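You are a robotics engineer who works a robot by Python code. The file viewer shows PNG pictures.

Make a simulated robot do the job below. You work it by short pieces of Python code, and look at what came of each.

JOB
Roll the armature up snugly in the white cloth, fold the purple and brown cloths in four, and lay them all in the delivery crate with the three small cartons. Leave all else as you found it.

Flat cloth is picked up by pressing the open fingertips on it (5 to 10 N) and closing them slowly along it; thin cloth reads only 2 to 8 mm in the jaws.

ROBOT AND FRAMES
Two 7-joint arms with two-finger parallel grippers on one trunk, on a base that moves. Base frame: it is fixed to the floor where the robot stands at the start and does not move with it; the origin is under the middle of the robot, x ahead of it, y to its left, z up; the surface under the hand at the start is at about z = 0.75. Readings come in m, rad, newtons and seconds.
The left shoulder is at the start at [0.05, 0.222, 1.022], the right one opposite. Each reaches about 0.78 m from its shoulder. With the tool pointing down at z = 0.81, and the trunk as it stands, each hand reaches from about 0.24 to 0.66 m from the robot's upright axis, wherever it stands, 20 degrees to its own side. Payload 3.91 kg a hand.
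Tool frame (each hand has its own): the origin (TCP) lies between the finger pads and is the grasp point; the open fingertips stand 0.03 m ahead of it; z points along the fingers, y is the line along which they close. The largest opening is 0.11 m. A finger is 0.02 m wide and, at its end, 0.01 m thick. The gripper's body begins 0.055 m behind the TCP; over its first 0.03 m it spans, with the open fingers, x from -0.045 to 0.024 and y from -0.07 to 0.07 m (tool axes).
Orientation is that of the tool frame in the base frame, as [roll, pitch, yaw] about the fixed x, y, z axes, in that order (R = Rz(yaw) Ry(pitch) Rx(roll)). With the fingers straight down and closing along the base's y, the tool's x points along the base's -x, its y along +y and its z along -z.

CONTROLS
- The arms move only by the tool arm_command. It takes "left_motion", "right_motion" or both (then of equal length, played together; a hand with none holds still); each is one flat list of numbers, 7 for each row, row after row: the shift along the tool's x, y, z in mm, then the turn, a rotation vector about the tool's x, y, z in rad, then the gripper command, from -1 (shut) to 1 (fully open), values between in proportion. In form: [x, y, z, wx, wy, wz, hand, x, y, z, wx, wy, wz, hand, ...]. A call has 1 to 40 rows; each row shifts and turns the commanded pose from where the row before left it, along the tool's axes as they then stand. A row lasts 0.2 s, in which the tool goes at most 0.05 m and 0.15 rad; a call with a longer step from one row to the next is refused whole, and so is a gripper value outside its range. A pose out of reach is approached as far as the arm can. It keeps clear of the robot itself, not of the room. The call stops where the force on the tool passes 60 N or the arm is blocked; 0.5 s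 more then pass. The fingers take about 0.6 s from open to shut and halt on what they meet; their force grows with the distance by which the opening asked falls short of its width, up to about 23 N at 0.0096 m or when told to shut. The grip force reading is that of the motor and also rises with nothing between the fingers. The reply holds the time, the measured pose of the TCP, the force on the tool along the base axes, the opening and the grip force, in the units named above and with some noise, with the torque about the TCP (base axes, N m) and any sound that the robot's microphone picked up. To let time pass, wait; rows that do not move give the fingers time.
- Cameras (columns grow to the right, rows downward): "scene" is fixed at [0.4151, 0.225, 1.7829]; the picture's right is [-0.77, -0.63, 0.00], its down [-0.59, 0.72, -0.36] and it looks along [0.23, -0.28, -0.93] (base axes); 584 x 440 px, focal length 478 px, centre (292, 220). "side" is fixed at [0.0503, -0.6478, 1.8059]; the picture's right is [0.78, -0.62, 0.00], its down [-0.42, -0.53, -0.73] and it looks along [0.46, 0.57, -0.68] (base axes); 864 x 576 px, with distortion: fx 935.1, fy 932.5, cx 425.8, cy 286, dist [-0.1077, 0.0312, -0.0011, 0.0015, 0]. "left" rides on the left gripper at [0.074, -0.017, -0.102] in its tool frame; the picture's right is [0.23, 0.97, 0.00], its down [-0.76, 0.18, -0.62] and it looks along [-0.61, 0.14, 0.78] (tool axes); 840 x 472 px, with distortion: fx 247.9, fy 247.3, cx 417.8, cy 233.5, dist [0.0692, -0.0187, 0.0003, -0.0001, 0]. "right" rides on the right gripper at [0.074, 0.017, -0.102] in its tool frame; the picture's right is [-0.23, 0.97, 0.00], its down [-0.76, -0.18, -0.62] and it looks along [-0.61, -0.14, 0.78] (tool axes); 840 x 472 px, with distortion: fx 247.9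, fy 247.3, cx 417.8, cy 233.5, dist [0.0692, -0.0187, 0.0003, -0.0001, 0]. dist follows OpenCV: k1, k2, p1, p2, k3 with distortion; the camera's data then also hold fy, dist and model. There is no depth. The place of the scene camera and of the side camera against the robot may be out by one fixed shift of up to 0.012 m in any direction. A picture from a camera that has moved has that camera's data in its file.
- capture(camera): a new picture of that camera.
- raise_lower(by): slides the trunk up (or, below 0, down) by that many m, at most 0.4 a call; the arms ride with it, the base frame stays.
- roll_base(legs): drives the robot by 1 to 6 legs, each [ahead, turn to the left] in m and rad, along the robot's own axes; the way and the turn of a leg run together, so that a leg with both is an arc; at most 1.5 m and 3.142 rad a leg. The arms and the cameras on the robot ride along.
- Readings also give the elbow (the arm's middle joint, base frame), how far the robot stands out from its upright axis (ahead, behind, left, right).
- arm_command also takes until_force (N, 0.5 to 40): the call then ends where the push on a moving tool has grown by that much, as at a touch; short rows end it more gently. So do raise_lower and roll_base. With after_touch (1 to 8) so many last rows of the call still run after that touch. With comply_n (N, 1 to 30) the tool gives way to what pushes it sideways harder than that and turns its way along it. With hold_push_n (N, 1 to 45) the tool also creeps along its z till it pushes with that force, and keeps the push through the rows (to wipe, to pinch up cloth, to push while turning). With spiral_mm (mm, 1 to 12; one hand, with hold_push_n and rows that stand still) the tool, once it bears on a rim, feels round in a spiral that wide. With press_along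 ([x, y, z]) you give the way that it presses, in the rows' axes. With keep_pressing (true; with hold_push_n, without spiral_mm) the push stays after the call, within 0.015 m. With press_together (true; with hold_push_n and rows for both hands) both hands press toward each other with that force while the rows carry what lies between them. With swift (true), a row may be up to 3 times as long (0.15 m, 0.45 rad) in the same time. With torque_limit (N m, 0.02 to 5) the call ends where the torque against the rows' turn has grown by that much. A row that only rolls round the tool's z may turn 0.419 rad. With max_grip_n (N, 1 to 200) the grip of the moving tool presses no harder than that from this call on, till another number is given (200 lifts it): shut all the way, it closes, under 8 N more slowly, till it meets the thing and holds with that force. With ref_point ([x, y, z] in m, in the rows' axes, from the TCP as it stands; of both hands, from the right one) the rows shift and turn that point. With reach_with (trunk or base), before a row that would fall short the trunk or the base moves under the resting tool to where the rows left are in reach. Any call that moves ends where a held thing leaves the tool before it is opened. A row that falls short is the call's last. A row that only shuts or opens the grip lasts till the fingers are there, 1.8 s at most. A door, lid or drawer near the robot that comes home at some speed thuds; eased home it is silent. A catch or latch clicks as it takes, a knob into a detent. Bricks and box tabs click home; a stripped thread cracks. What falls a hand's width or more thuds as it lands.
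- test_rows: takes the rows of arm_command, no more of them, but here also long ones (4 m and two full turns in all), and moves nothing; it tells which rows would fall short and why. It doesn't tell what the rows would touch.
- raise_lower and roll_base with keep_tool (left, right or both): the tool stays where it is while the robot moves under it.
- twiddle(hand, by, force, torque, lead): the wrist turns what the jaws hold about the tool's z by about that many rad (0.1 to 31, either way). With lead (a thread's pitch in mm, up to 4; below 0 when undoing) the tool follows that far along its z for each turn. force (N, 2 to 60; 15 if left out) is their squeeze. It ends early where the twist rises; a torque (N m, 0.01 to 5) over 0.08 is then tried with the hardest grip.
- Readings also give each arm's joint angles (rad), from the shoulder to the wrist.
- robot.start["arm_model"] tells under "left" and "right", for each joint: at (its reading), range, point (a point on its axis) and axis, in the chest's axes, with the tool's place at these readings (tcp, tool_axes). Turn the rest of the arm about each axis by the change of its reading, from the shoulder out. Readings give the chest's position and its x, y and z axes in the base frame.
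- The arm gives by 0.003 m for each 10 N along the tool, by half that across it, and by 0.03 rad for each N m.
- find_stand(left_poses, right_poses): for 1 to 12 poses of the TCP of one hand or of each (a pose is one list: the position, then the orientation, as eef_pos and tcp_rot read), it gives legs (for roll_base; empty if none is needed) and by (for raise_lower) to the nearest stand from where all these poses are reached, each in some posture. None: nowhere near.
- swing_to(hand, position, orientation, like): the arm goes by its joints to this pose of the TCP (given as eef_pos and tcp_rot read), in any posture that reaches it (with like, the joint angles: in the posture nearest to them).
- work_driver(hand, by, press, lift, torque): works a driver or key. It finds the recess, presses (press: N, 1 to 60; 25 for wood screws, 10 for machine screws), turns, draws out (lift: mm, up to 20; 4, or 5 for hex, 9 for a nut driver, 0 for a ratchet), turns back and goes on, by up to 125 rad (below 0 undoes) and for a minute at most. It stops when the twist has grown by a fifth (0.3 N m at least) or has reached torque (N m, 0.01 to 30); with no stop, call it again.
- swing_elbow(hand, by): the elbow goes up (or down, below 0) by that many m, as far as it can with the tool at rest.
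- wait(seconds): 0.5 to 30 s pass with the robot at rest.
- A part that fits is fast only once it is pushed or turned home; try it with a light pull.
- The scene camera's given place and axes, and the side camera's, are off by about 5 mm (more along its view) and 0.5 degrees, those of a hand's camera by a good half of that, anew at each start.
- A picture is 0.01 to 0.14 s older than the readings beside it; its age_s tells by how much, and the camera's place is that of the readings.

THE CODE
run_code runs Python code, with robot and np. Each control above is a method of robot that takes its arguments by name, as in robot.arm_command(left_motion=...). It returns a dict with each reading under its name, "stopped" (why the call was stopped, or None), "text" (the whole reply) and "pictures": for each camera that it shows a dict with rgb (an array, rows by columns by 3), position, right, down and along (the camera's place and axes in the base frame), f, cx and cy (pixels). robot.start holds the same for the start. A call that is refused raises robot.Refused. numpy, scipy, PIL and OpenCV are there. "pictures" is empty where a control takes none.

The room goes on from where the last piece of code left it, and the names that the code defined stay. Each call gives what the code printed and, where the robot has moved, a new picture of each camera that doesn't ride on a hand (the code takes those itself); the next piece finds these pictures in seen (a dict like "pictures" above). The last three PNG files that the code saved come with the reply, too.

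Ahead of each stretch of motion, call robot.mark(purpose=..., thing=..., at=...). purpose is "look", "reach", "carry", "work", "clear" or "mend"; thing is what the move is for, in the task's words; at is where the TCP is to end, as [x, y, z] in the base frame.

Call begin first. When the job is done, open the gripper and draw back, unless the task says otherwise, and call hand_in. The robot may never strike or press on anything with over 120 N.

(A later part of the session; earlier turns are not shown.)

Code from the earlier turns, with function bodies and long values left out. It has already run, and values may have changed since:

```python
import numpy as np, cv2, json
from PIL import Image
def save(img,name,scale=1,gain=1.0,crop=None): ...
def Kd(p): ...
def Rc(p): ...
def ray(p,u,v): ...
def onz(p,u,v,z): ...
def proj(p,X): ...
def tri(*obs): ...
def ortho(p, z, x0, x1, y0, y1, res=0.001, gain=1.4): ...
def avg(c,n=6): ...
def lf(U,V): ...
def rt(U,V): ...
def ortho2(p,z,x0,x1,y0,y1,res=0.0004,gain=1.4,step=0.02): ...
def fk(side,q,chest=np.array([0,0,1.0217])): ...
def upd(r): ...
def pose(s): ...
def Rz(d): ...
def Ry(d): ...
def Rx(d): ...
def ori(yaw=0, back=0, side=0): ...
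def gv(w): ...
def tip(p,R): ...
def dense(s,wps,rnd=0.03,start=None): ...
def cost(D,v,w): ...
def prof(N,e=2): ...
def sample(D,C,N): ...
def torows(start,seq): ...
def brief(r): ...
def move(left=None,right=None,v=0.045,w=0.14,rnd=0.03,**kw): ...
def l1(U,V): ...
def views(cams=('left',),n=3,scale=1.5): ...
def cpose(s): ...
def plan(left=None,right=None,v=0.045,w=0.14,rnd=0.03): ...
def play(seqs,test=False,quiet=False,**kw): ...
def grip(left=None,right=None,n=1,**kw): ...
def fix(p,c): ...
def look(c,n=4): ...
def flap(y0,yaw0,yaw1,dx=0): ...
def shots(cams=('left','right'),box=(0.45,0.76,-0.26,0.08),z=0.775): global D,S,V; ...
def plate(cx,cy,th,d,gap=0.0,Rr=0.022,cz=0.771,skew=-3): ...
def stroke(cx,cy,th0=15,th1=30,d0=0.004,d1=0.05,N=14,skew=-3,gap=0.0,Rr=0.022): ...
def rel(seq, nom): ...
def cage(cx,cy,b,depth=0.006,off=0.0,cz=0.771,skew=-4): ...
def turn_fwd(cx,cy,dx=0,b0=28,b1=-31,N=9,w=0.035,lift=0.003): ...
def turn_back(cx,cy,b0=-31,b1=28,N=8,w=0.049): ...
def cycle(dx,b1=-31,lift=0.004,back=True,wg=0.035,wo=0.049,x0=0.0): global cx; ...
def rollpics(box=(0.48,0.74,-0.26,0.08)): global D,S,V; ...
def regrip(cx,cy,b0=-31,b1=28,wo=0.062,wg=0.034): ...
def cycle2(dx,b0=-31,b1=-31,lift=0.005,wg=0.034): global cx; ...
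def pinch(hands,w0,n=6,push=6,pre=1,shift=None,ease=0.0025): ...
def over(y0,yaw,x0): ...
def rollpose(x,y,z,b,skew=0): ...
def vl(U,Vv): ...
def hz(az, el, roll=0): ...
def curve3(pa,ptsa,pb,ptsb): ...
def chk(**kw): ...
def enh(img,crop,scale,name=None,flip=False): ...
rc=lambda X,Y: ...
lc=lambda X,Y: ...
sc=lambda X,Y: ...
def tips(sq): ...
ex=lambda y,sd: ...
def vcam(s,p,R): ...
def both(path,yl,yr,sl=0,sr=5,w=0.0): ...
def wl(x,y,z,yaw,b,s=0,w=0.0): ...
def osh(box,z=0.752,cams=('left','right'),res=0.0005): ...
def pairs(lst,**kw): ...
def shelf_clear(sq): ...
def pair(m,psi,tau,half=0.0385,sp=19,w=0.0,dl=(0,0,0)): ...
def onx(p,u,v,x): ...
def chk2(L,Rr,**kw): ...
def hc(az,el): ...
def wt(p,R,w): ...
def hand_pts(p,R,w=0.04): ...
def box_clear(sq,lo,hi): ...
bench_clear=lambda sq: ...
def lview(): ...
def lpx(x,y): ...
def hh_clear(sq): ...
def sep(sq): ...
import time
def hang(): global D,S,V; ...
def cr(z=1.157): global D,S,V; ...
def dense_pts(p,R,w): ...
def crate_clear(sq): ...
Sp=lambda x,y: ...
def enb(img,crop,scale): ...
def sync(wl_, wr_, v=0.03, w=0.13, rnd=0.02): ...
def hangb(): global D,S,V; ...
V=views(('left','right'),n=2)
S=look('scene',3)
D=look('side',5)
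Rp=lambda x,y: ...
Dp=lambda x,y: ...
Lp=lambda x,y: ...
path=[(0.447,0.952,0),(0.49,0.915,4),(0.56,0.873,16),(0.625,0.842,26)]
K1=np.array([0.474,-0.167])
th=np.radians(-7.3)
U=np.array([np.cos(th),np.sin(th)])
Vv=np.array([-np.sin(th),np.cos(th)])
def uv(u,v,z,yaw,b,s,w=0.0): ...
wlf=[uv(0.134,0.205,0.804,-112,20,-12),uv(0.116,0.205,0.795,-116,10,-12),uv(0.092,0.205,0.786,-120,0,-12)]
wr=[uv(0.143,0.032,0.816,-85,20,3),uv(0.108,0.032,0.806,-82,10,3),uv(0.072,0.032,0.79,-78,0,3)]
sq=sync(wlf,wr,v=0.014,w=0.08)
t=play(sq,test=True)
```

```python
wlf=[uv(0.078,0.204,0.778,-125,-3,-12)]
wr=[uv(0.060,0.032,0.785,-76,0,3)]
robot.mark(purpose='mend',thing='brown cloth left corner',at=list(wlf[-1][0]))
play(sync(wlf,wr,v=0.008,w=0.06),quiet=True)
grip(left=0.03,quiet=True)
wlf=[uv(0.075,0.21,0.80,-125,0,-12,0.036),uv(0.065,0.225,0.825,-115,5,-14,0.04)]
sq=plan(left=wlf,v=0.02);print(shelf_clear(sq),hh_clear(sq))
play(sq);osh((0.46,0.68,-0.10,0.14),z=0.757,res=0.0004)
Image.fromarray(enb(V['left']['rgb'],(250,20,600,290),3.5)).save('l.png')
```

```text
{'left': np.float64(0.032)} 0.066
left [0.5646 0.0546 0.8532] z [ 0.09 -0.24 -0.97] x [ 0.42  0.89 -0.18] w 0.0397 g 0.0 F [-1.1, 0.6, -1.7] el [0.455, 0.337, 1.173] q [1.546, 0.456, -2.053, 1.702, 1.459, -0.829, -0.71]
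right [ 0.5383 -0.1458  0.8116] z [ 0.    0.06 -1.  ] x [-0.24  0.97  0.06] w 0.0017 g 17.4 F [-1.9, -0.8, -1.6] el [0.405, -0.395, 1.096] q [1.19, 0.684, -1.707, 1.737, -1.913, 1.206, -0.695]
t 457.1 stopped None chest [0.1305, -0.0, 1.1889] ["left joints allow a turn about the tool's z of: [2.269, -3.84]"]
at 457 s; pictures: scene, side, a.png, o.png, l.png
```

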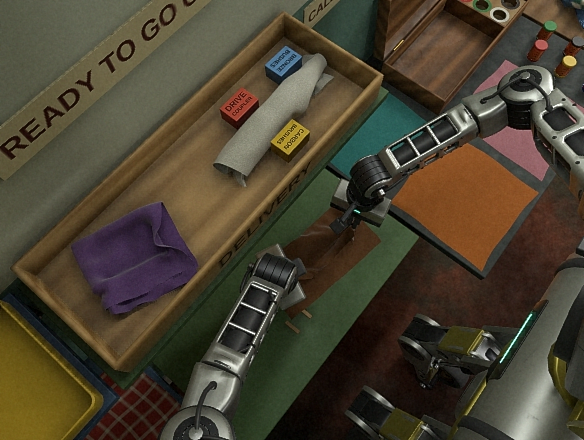

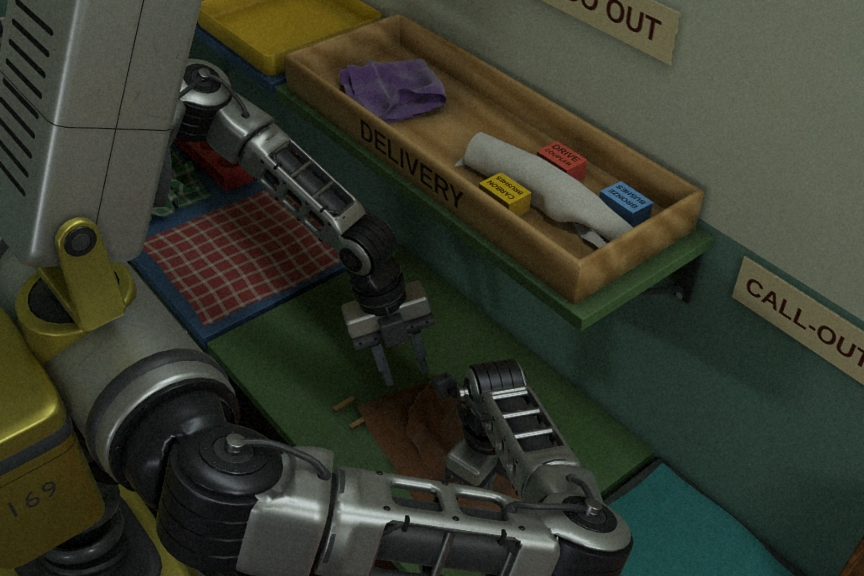

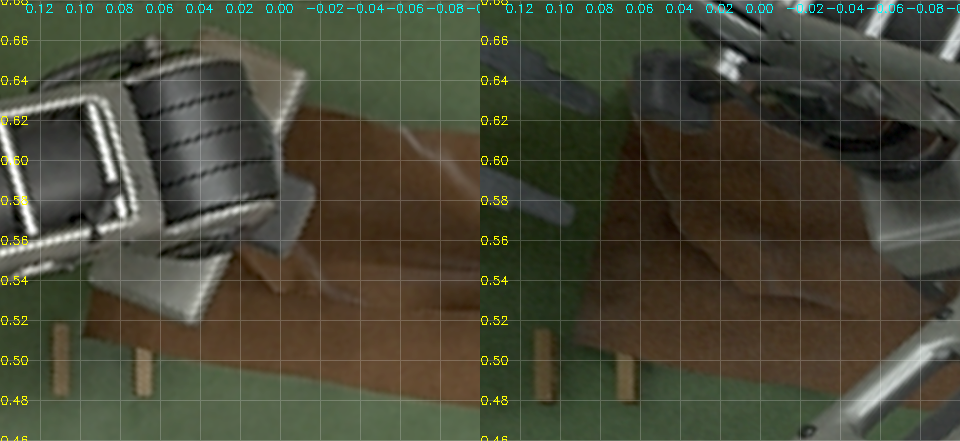

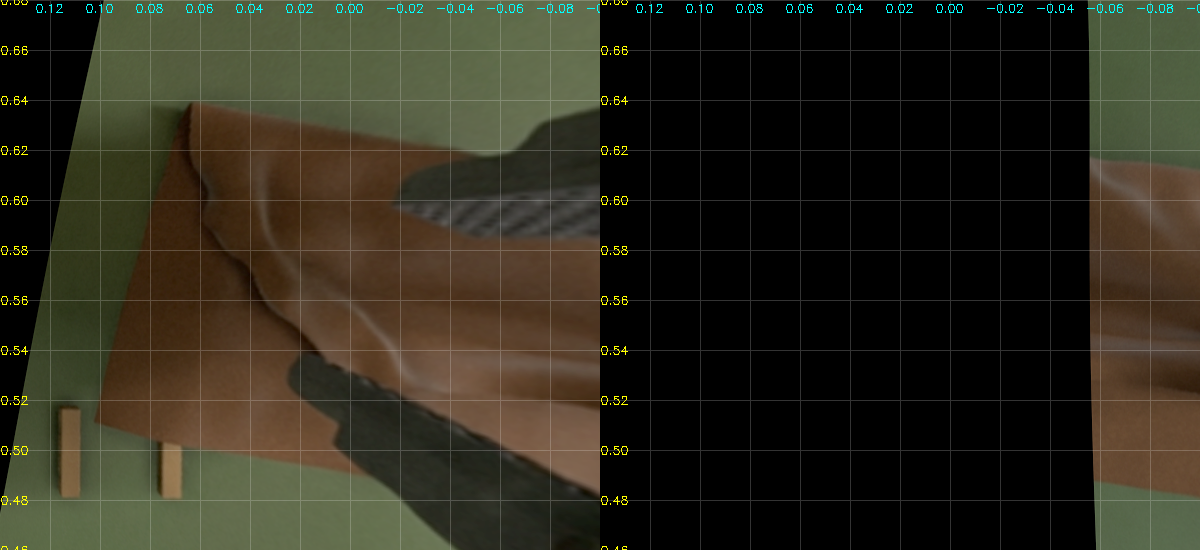

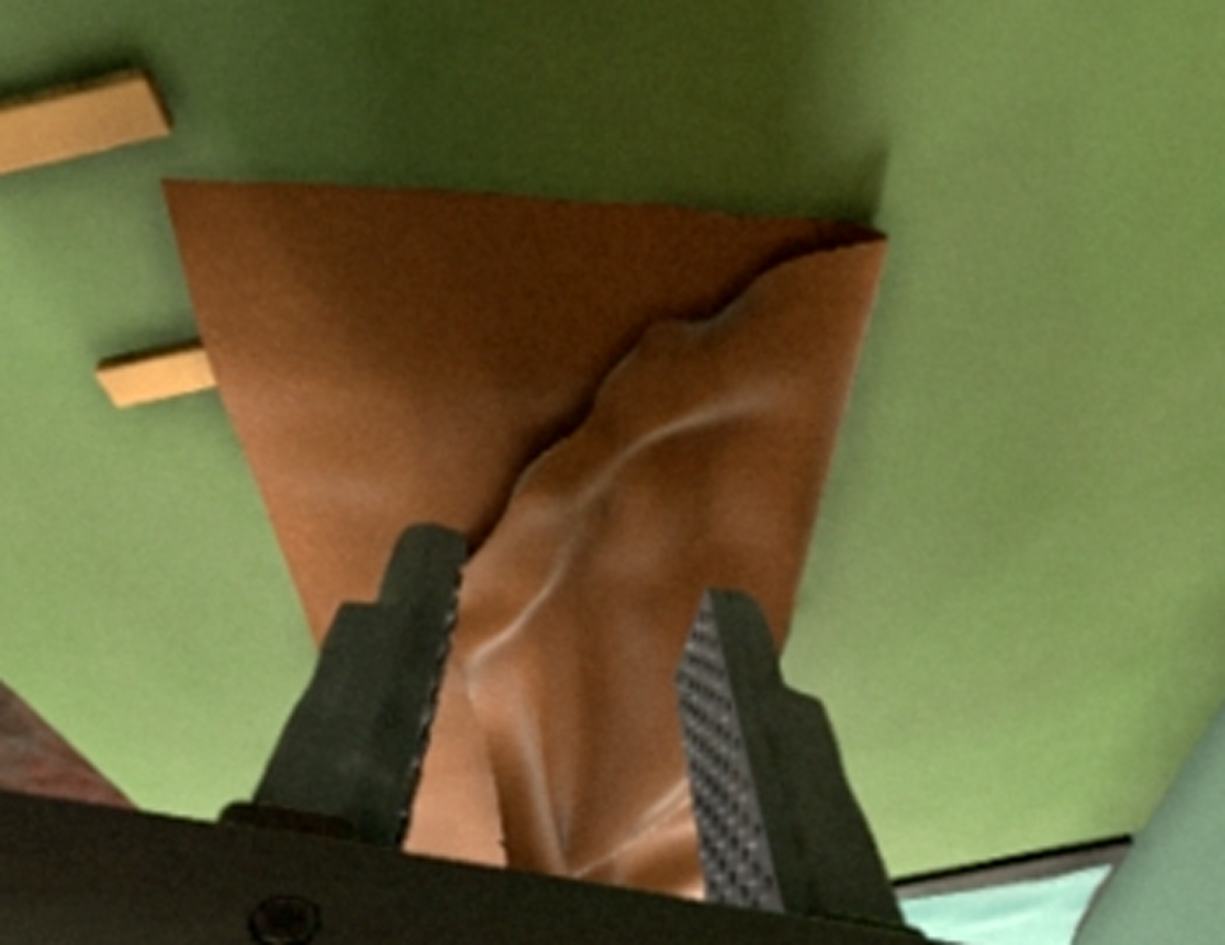

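```python
V=views(('left','right'),n=8);S=look('scene',10);D=look('side',14)
def enc(img,crop,scale,g=0.8):
    a=img[crop[1]:crop[3],crop[0]:crop[2]].astype(float)
    m=(a[...,0]>a[...,1]*1.15)
    lo,hi=np.percentile(a[...,0][m],[0.5,99.7])
    a=np.clip((a-lo*0.55)/(hi*1.03-lo*0.55),0,1)**g*255
    return cv2.resize(a.astype(np.uint8),None,fx=scale,fy=scale,interpolation=cv2.INTER_CUBIC)
Image.fromarray(enc(V['left']['rgb'],(350,70,520,280),5)).save('l.png')
Image.fromarray(enc(S['rgb'],(270,195,390,325),7)).save('a.png')
Image.fromarray(enc(D['rgb'],(350,370,490,490),7)).save('o.png')
```

```text
at 457 s; pictures: l.png, a.png, o.png
```

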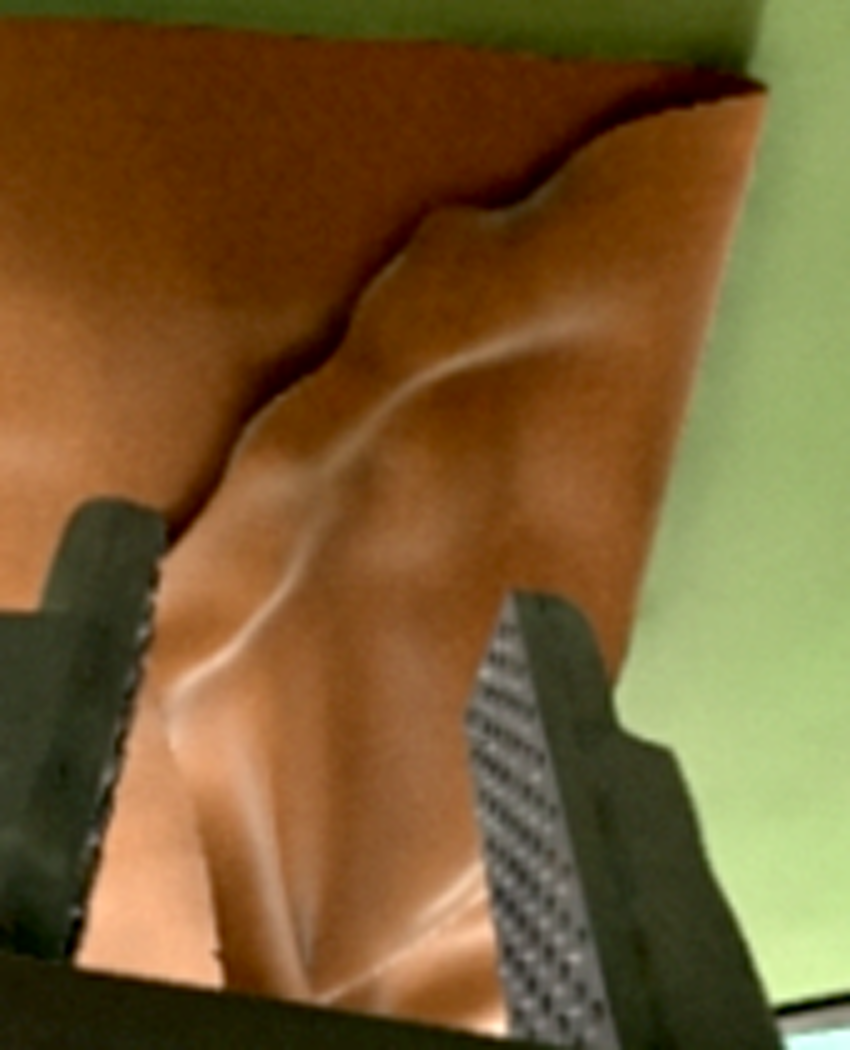

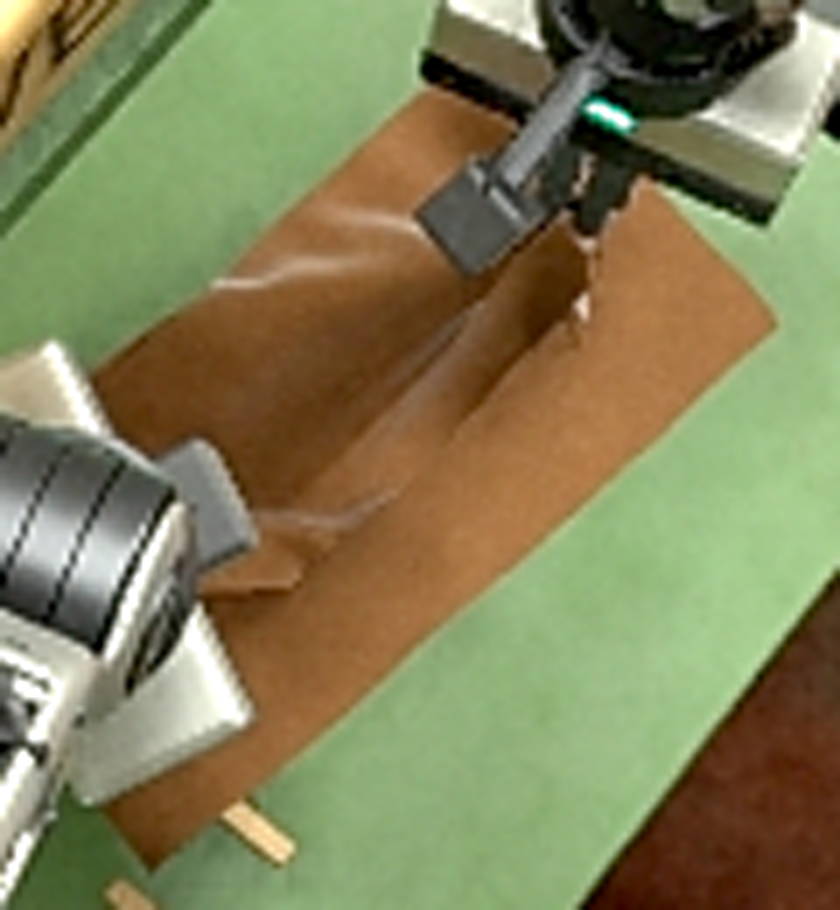

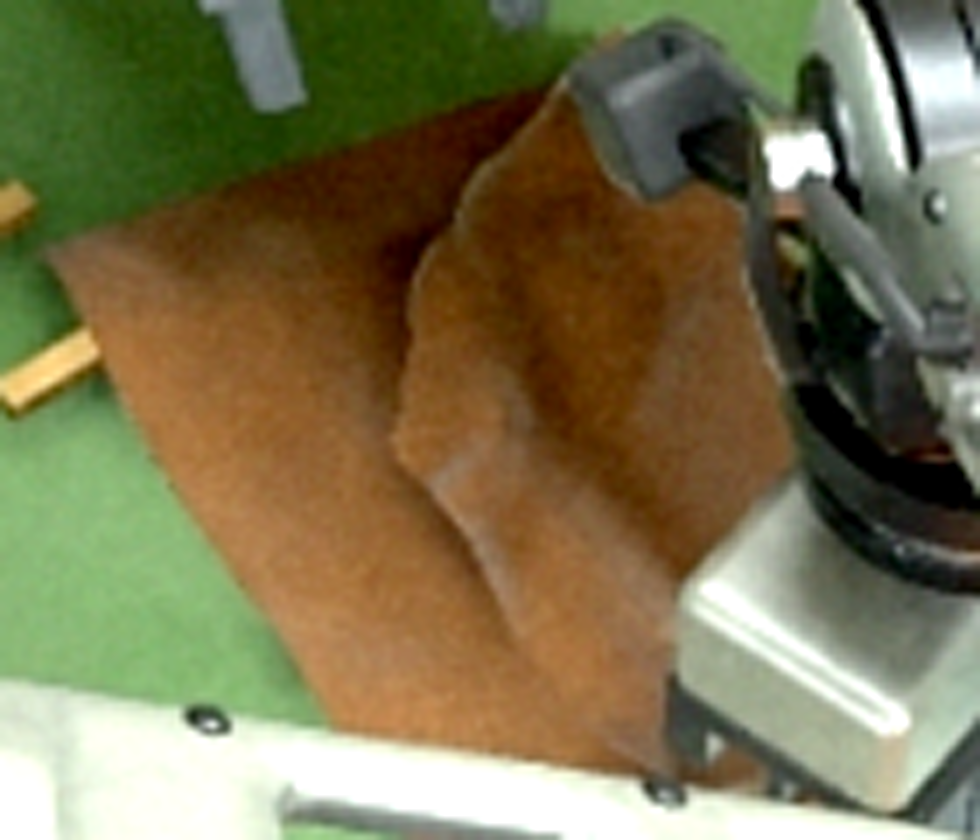

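```python
wr=[uv(0.10,0.036,0.80,-72,3,3),uv(0.135,0.04,0.785,-68,5,3)]
RL=ori(-135)
wlf=[wl(0.553,0.062,0.815,-125,2,-8,0.046),wl(0.545,0.072,0.80,-135,0,-3,0.046)]
sq=sync(wlf,wr,v=0.018);print(shelf_clear(sq),hh_clear(sq))
robot.mark(purpose='mend',thing='brown cloth',at=list(wr[-1][0]))
play(sq,quiet=True)
grip(right=0.03,quiet=True)
wr=[uv(0.13,0.04,0.81,-66,3,2,0.04),uv(0.08,0.034,0.815,-62,0,0,0.046),wl(0.505,-0.143,0.785,-60,0,0,0.046)]
sq=plan(right=wr,v=0.025);t=play(sq,test=True);print(shelf_clear(sq),hh_clear(sq))
robot.mark(purpose='reach',thing='brown cloth corners',at=list(wr[-1][0]))
play(sq);osh((0.42,0.68,-0.22,0.14),z=0.753,res=0.0005)
```

```text
{'left': np.float64(0.033), 'right': np.float64(0.046)} 0.051
7 rows: every row is in reach
{'right': np.float64(0.033)} 0.042
left [0.5448 0.0736 0.8292] z [ 0.   -0.05 -1.  ] x [ 0.71  0.71 -0.03] w 0.0458 g 0.1 F [-1.0, 0.9, -0.2] el [0.464, 0.313, 1.174] q [1.559, 0.367, -2.133, 1.662, 1.51, -0.96, -1.042]
right [ 0.5064 -0.1447  0.8119] z [ 0.    0.01 -1.  ] x [-0.5   0.87  0.  ] w 0.0467 g 0.1 F [-0.3, -2.1, 0.1] el [0.404, -0.398, 1.097] q [1.201, 0.696, -1.756, 1.859, -1.983, 1.255, -0.843]
t 461.2 stopped None chest [0.1304, -0.0, 1.1878] ["right joints allow a turn about the tool's z of: [4.538, -2.269]"]
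at 461 s; pictures: scene, side, l.png, a.png, o.png
```

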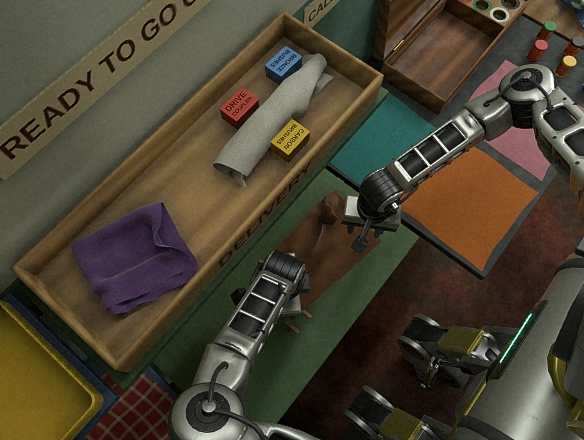

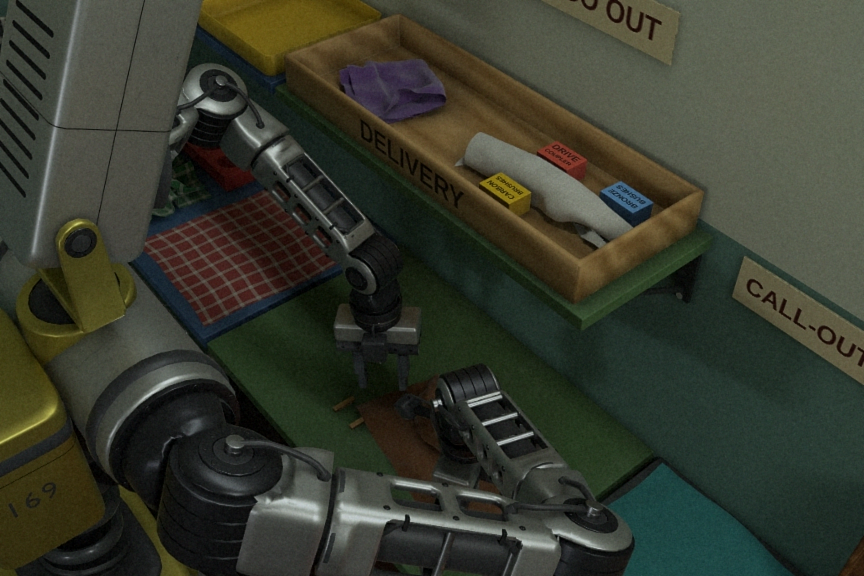

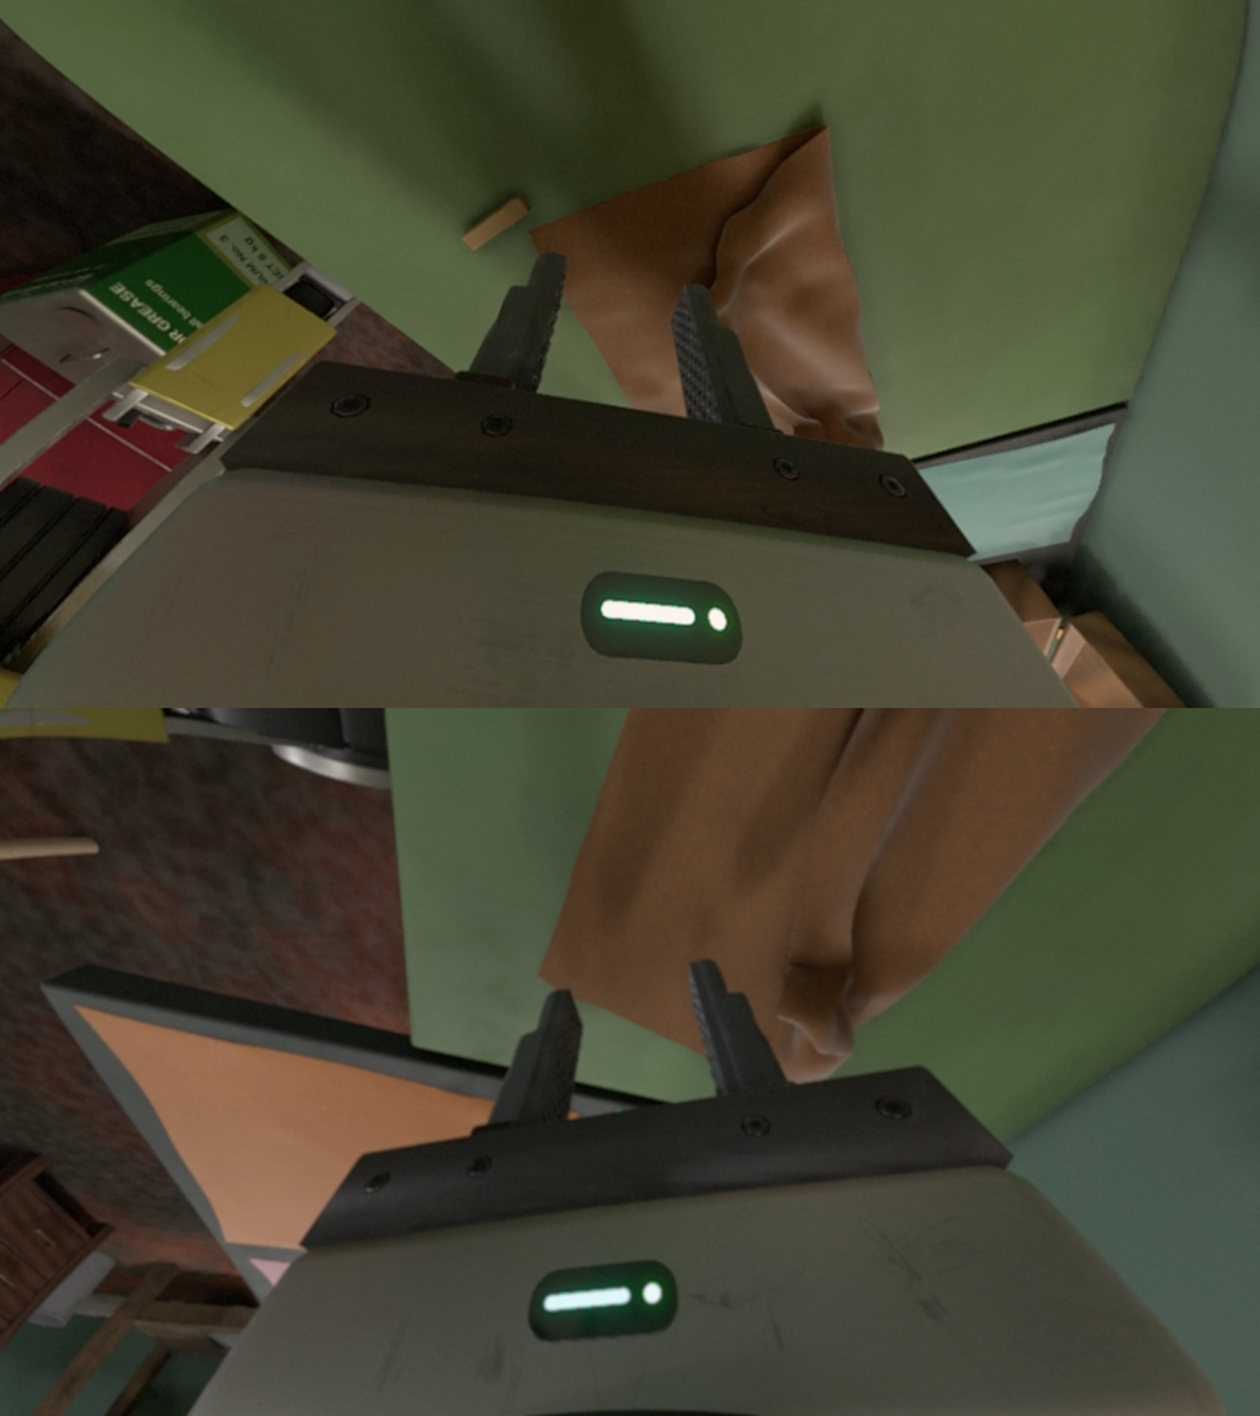

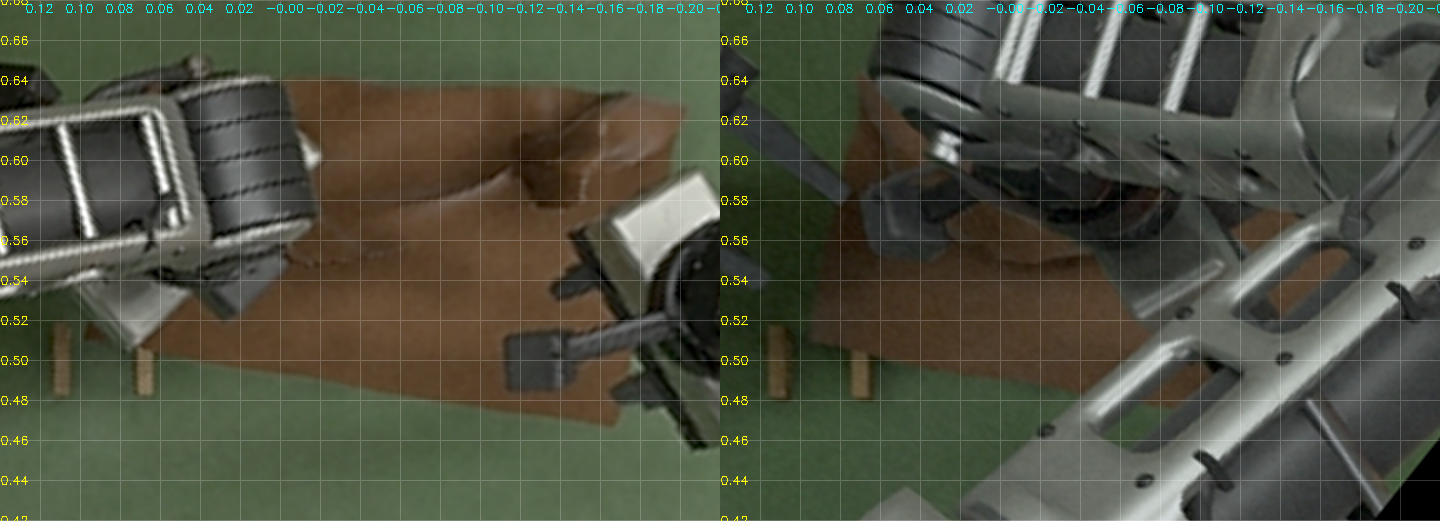

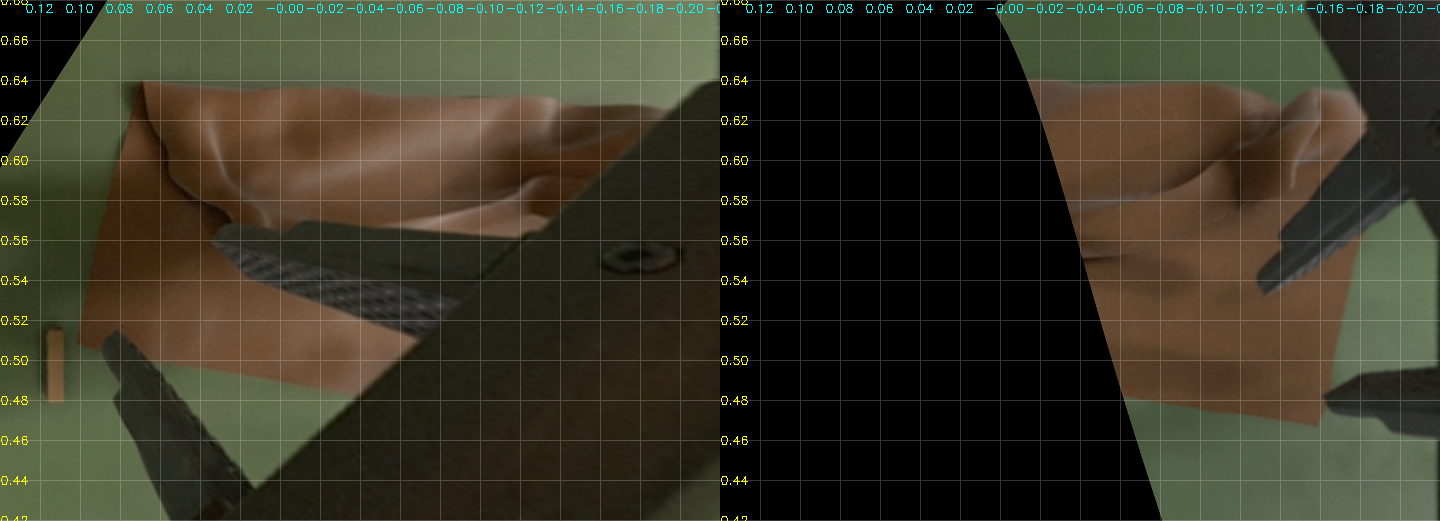

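```python
wlf=[wl(0.541,0.074,0.756,-135,0,0,0.046)]
wr=[wl(0.5015,-0.141,0.756,-60,0,0,0.046)]
sq=sync(wlf,wr,v=0.016);t=play(sq,test=True);print(hh_clear(sq))
robot.mark(purpose='reach',thing='brown cloth corners',at=list(wlf[-1][0]))
play(sq,quiet=True)
r=pinch(['left','right'],0.046,n=7,push=8,pre=2,shift=dict(left=[0.012,-0.012,0],right=[0.0147,0.0085,0]))
V=views(('left','right'),n=2)
Image.fromarray(np.hstack([enb(V[c]['rgb'],(300,60,580,290),2.8) for c in('left','right')])).save('l.png')
```

```text
5 rows: every row is in reach
0.074
left [0.5526 0.0622 0.7816] z [ 0.  0. -1.] x [0.7  0.71 0.  ] w 0.002 g 15.7 F [-3.1, 3.6, 7.3] el [0.469, 0.281, 1.138] q [1.438, 0.257, -2.145, 1.478, 1.478, -0.958, -1.063]
right [ 0.5167 -0.1335  0.7811] z [-0. -0. -1.] x [-0.5   0.86  0.  ] w 0.002 g 17.3 F [-3.7, -2.6, 8.2] el [0.413, -0.377, 1.083] q [1.166, 0.613, -1.789, 1.726, -1.993, 1.199, -0.869]
t 464.9 stopped None chest [0.1292, 0.0002, 1.1877] ["left joints allow a turn about the tool's z of: [1.92, -4.189]", "right joints allow a turn about the tool's z of: [4.538, -2.269]"]
left [0.5525 0.0623 0.7817] z [ 0.  0. -1.] x [0.7  0.71 0.  ] w 0.002 g 15.5 F [-1.6, 1.9, 0.1] el [0.469, 0.282, 1.139] q [1.44, 0.258, -2.145, 1.482, 1.477, -0.958, -1.059]
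right [ 0.5168 -0.1336  0.7811] z [-0.  0. -1.] x [-0.5   0.86  0.  ] w 0.002 g 17.1 F [-3.2, -1.3, 4.2] el [0.413, -0.378, 1.083] q [1.166, 0.614, -1.789, 1.73, -1.993, 1.199, -0.869]
t 465.6 stopped None chest [0.1298, 0.0001, 1.1875] ["left joints allow a turn about the tool's z of: [1.92, -4.189]", "right joints allow a turn about the tool's z of: [4.538, -2.269]"]
at 466 s; pictures: scene, side, l.png
```

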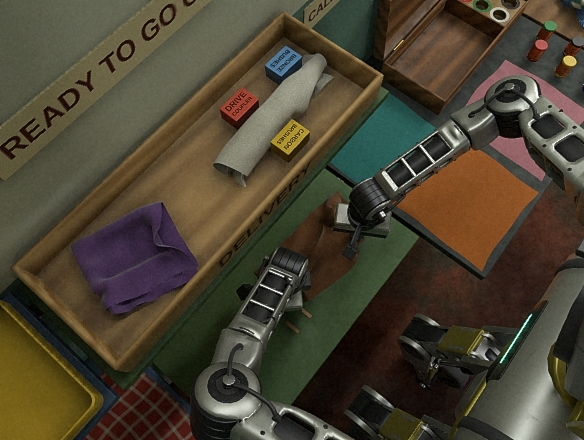

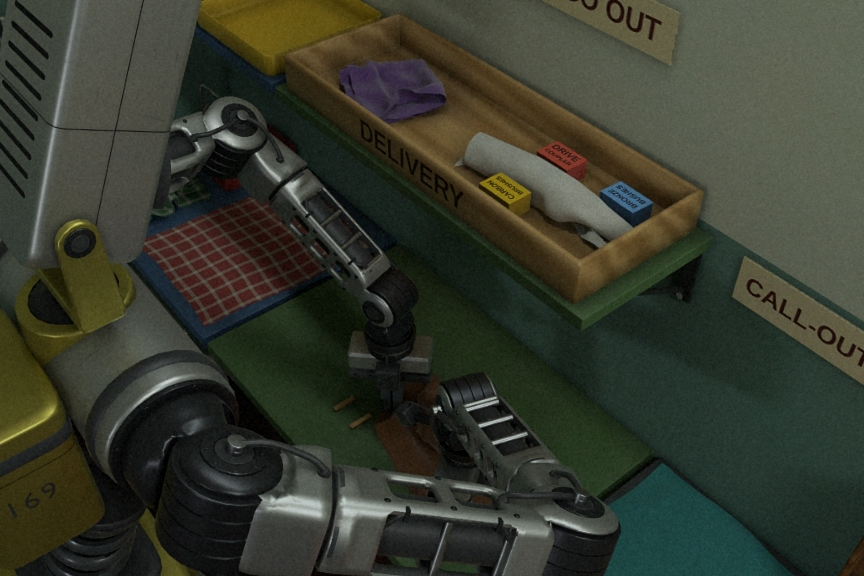

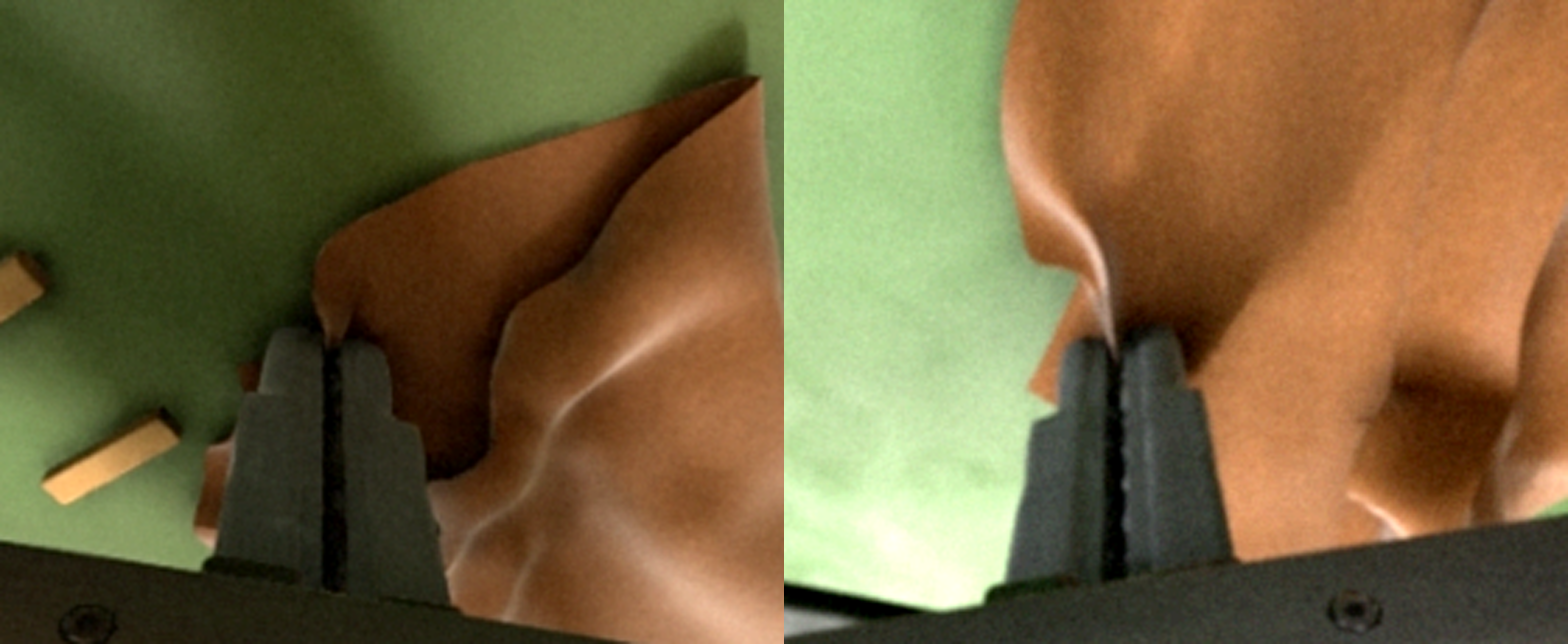

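```python
wlf=[wl(0.548,0.058,0.80,-130,2,-2),wl(0.50,0.04,0.89,-120,6,-4),wl(0.44,0.022,1.0,-110,0,-4)]
wr=[wl(0.52,-0.14,0.80,-63,2,2),wl(0.49,-0.161,0.89,-72,6,3),wl(0.44,-0.181,1.0,-80,0,3)]
sq=sync(wlf,wr,v=0.028);t=play(sq,test=True);print(shelf_clear(sq),hh_clear(sq),sep(sq))
if 'every row' in t['text'] and hh_clear(sq)>0.015 and min(shelf_clear(sq).values())>0.015:
    robot.mark(purpose='work',thing='brown cloth',at=list(wlf[-1][0]))
    play(sq);time.sleep(2.5);hangb()
```

```text
12 rows: every row is in reach
{'left': np.float64(0.032), 'right': np.float64(0.047)} 0.058 [0.199 0.2   0.2   0.201 0.201 0.201 0.202 0.202 0.203 0.203 0.203 0.203]
left [0.4405 0.0236 1.0291] z [-0.   -0.07 -1.  ] x [ 0.35  0.93 -0.07] w 0.002 g 15.7 F [-1.0, 1.8, -2.0] el [0.446, 0.319, 1.282] q [1.927, 0.396, -1.798, 2.122, 1.806, -1.26, -0.267]
right [ 0.4394 -0.1833  1.0285] z [ 0.    0.06 -1.  ] x [-0.17  0.98  0.05] w 0.002 g 18.0 F [-0.3, 0.8, -2.6] el [0.351, -0.467, 1.19] q [1.567, 1.03, -1.438, 2.354, -1.47, 1.609, -0.415]
t 468.5 stopped None chest [0.1304, -0.0, 1.1878] ["left joints allow a turn about the tool's z of: [2.793, -4.014]", "right joints allow a turn about the tool's z of: [3.316, -2.443]"]
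at 470 s; pictures: scene, side, l.png, a.png
```

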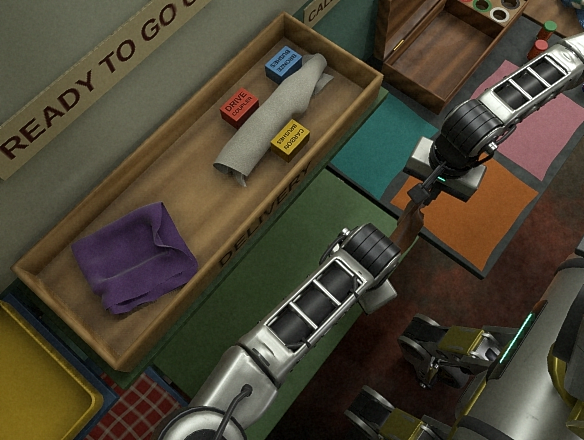

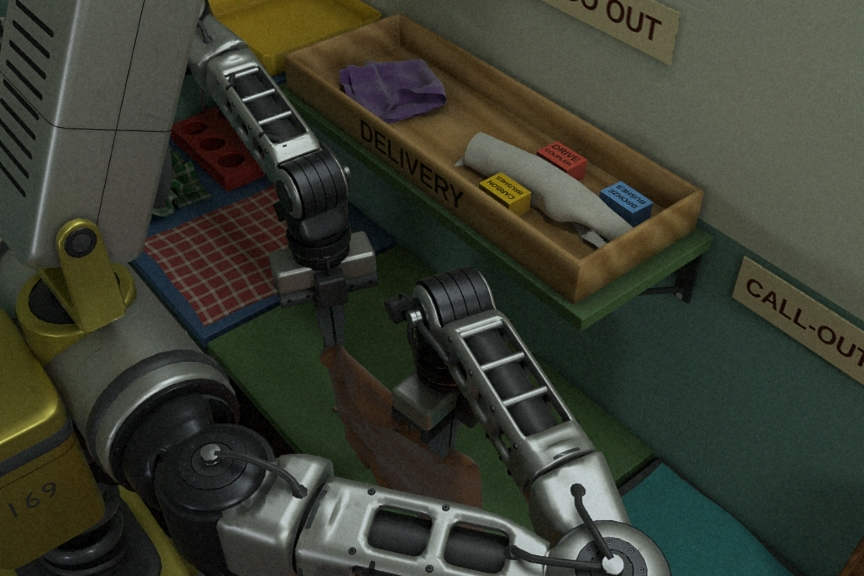

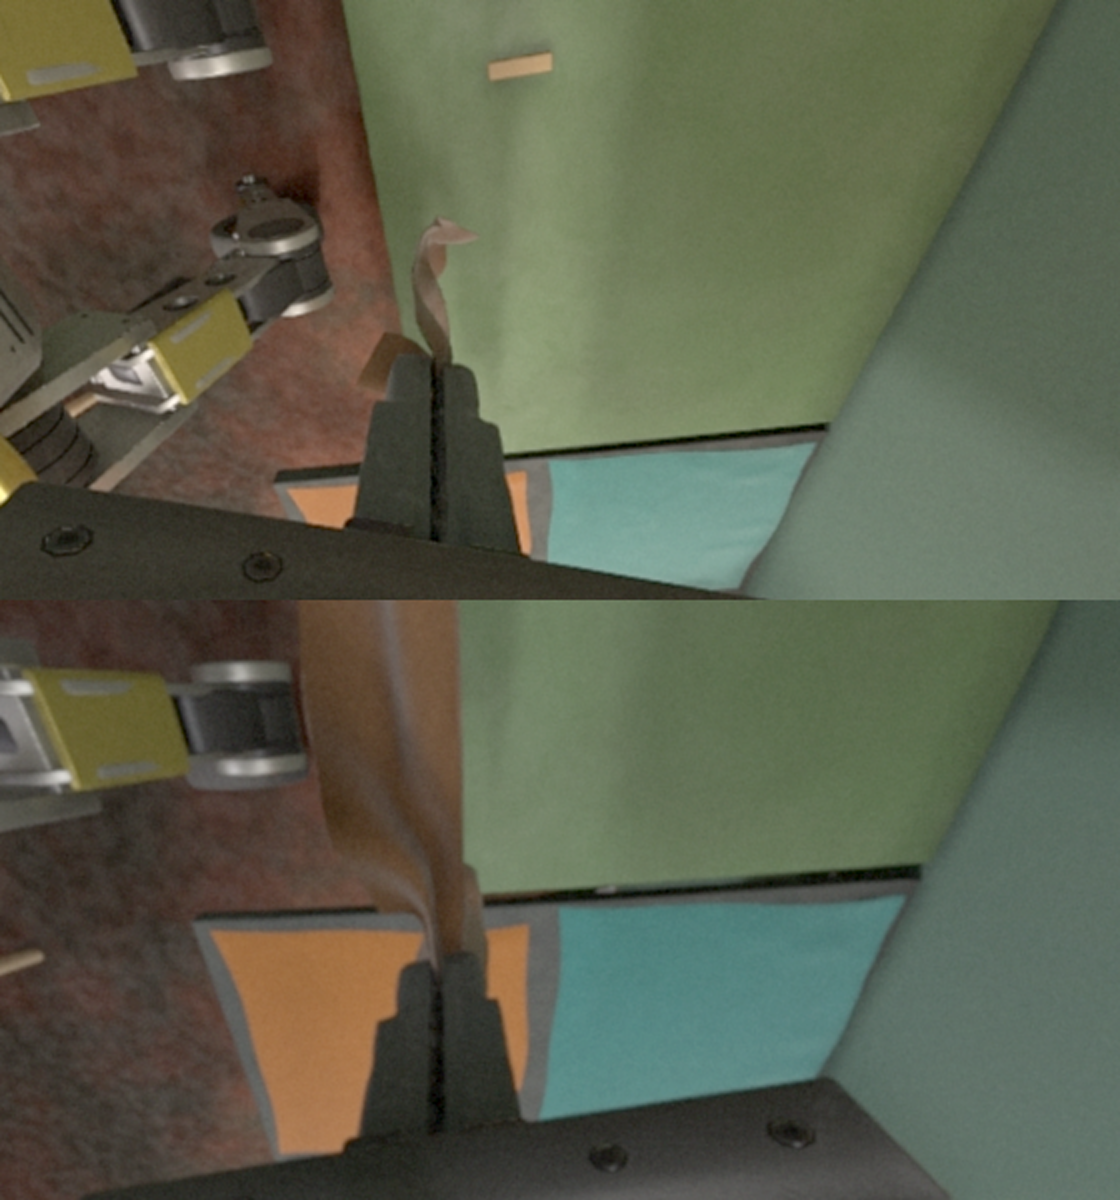

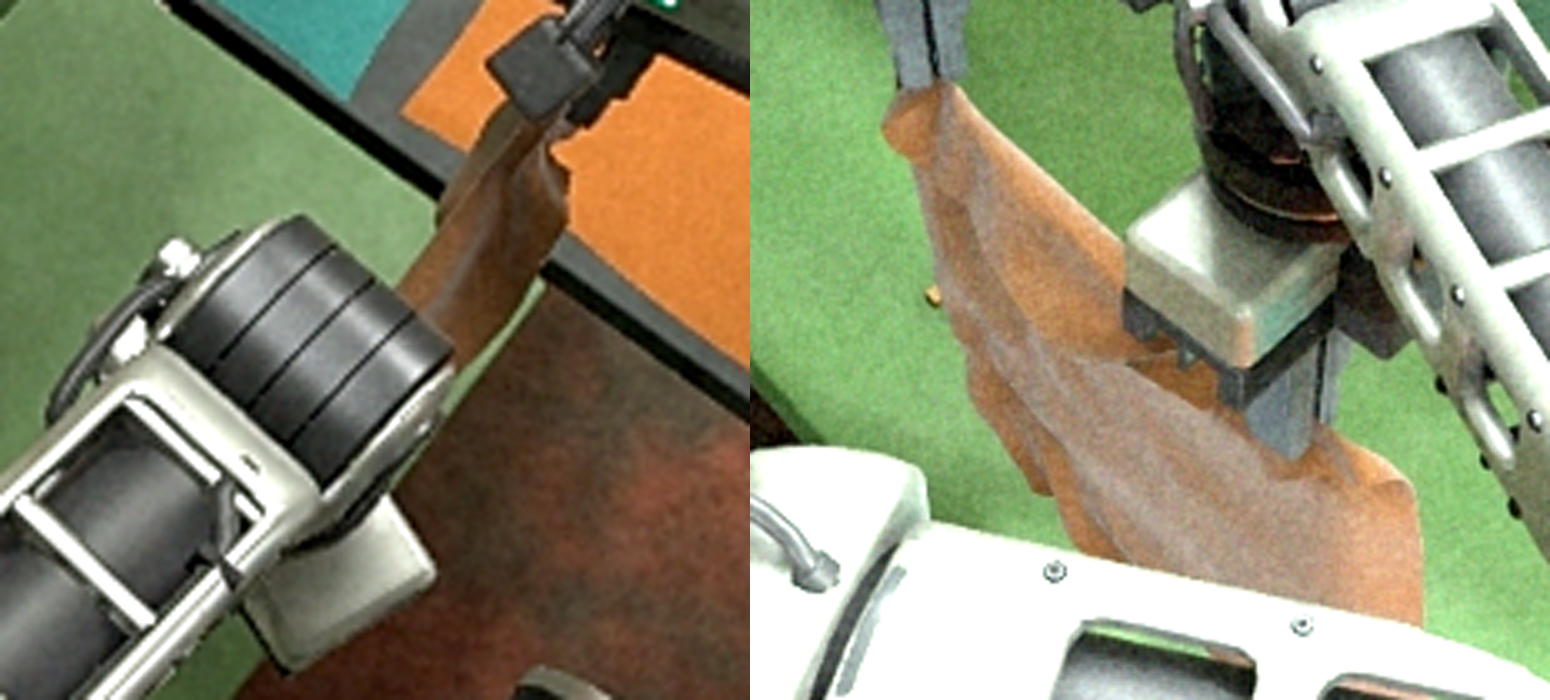

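```python
r=upd(robot.wait(seconds=2))
V=views(('left','right'),n=4);S=look('scene',4);D=look('side',8)
Image.fromarray(enb(V['left']['rgb'],(380,90,460,200),9)).save('l.png')
Image.fromarray(enc(D['rgb'],(310,335,440,500),6)).save('a.png')
```

```text
at 472 s; pictures: scene, side, l.png, a.png
```

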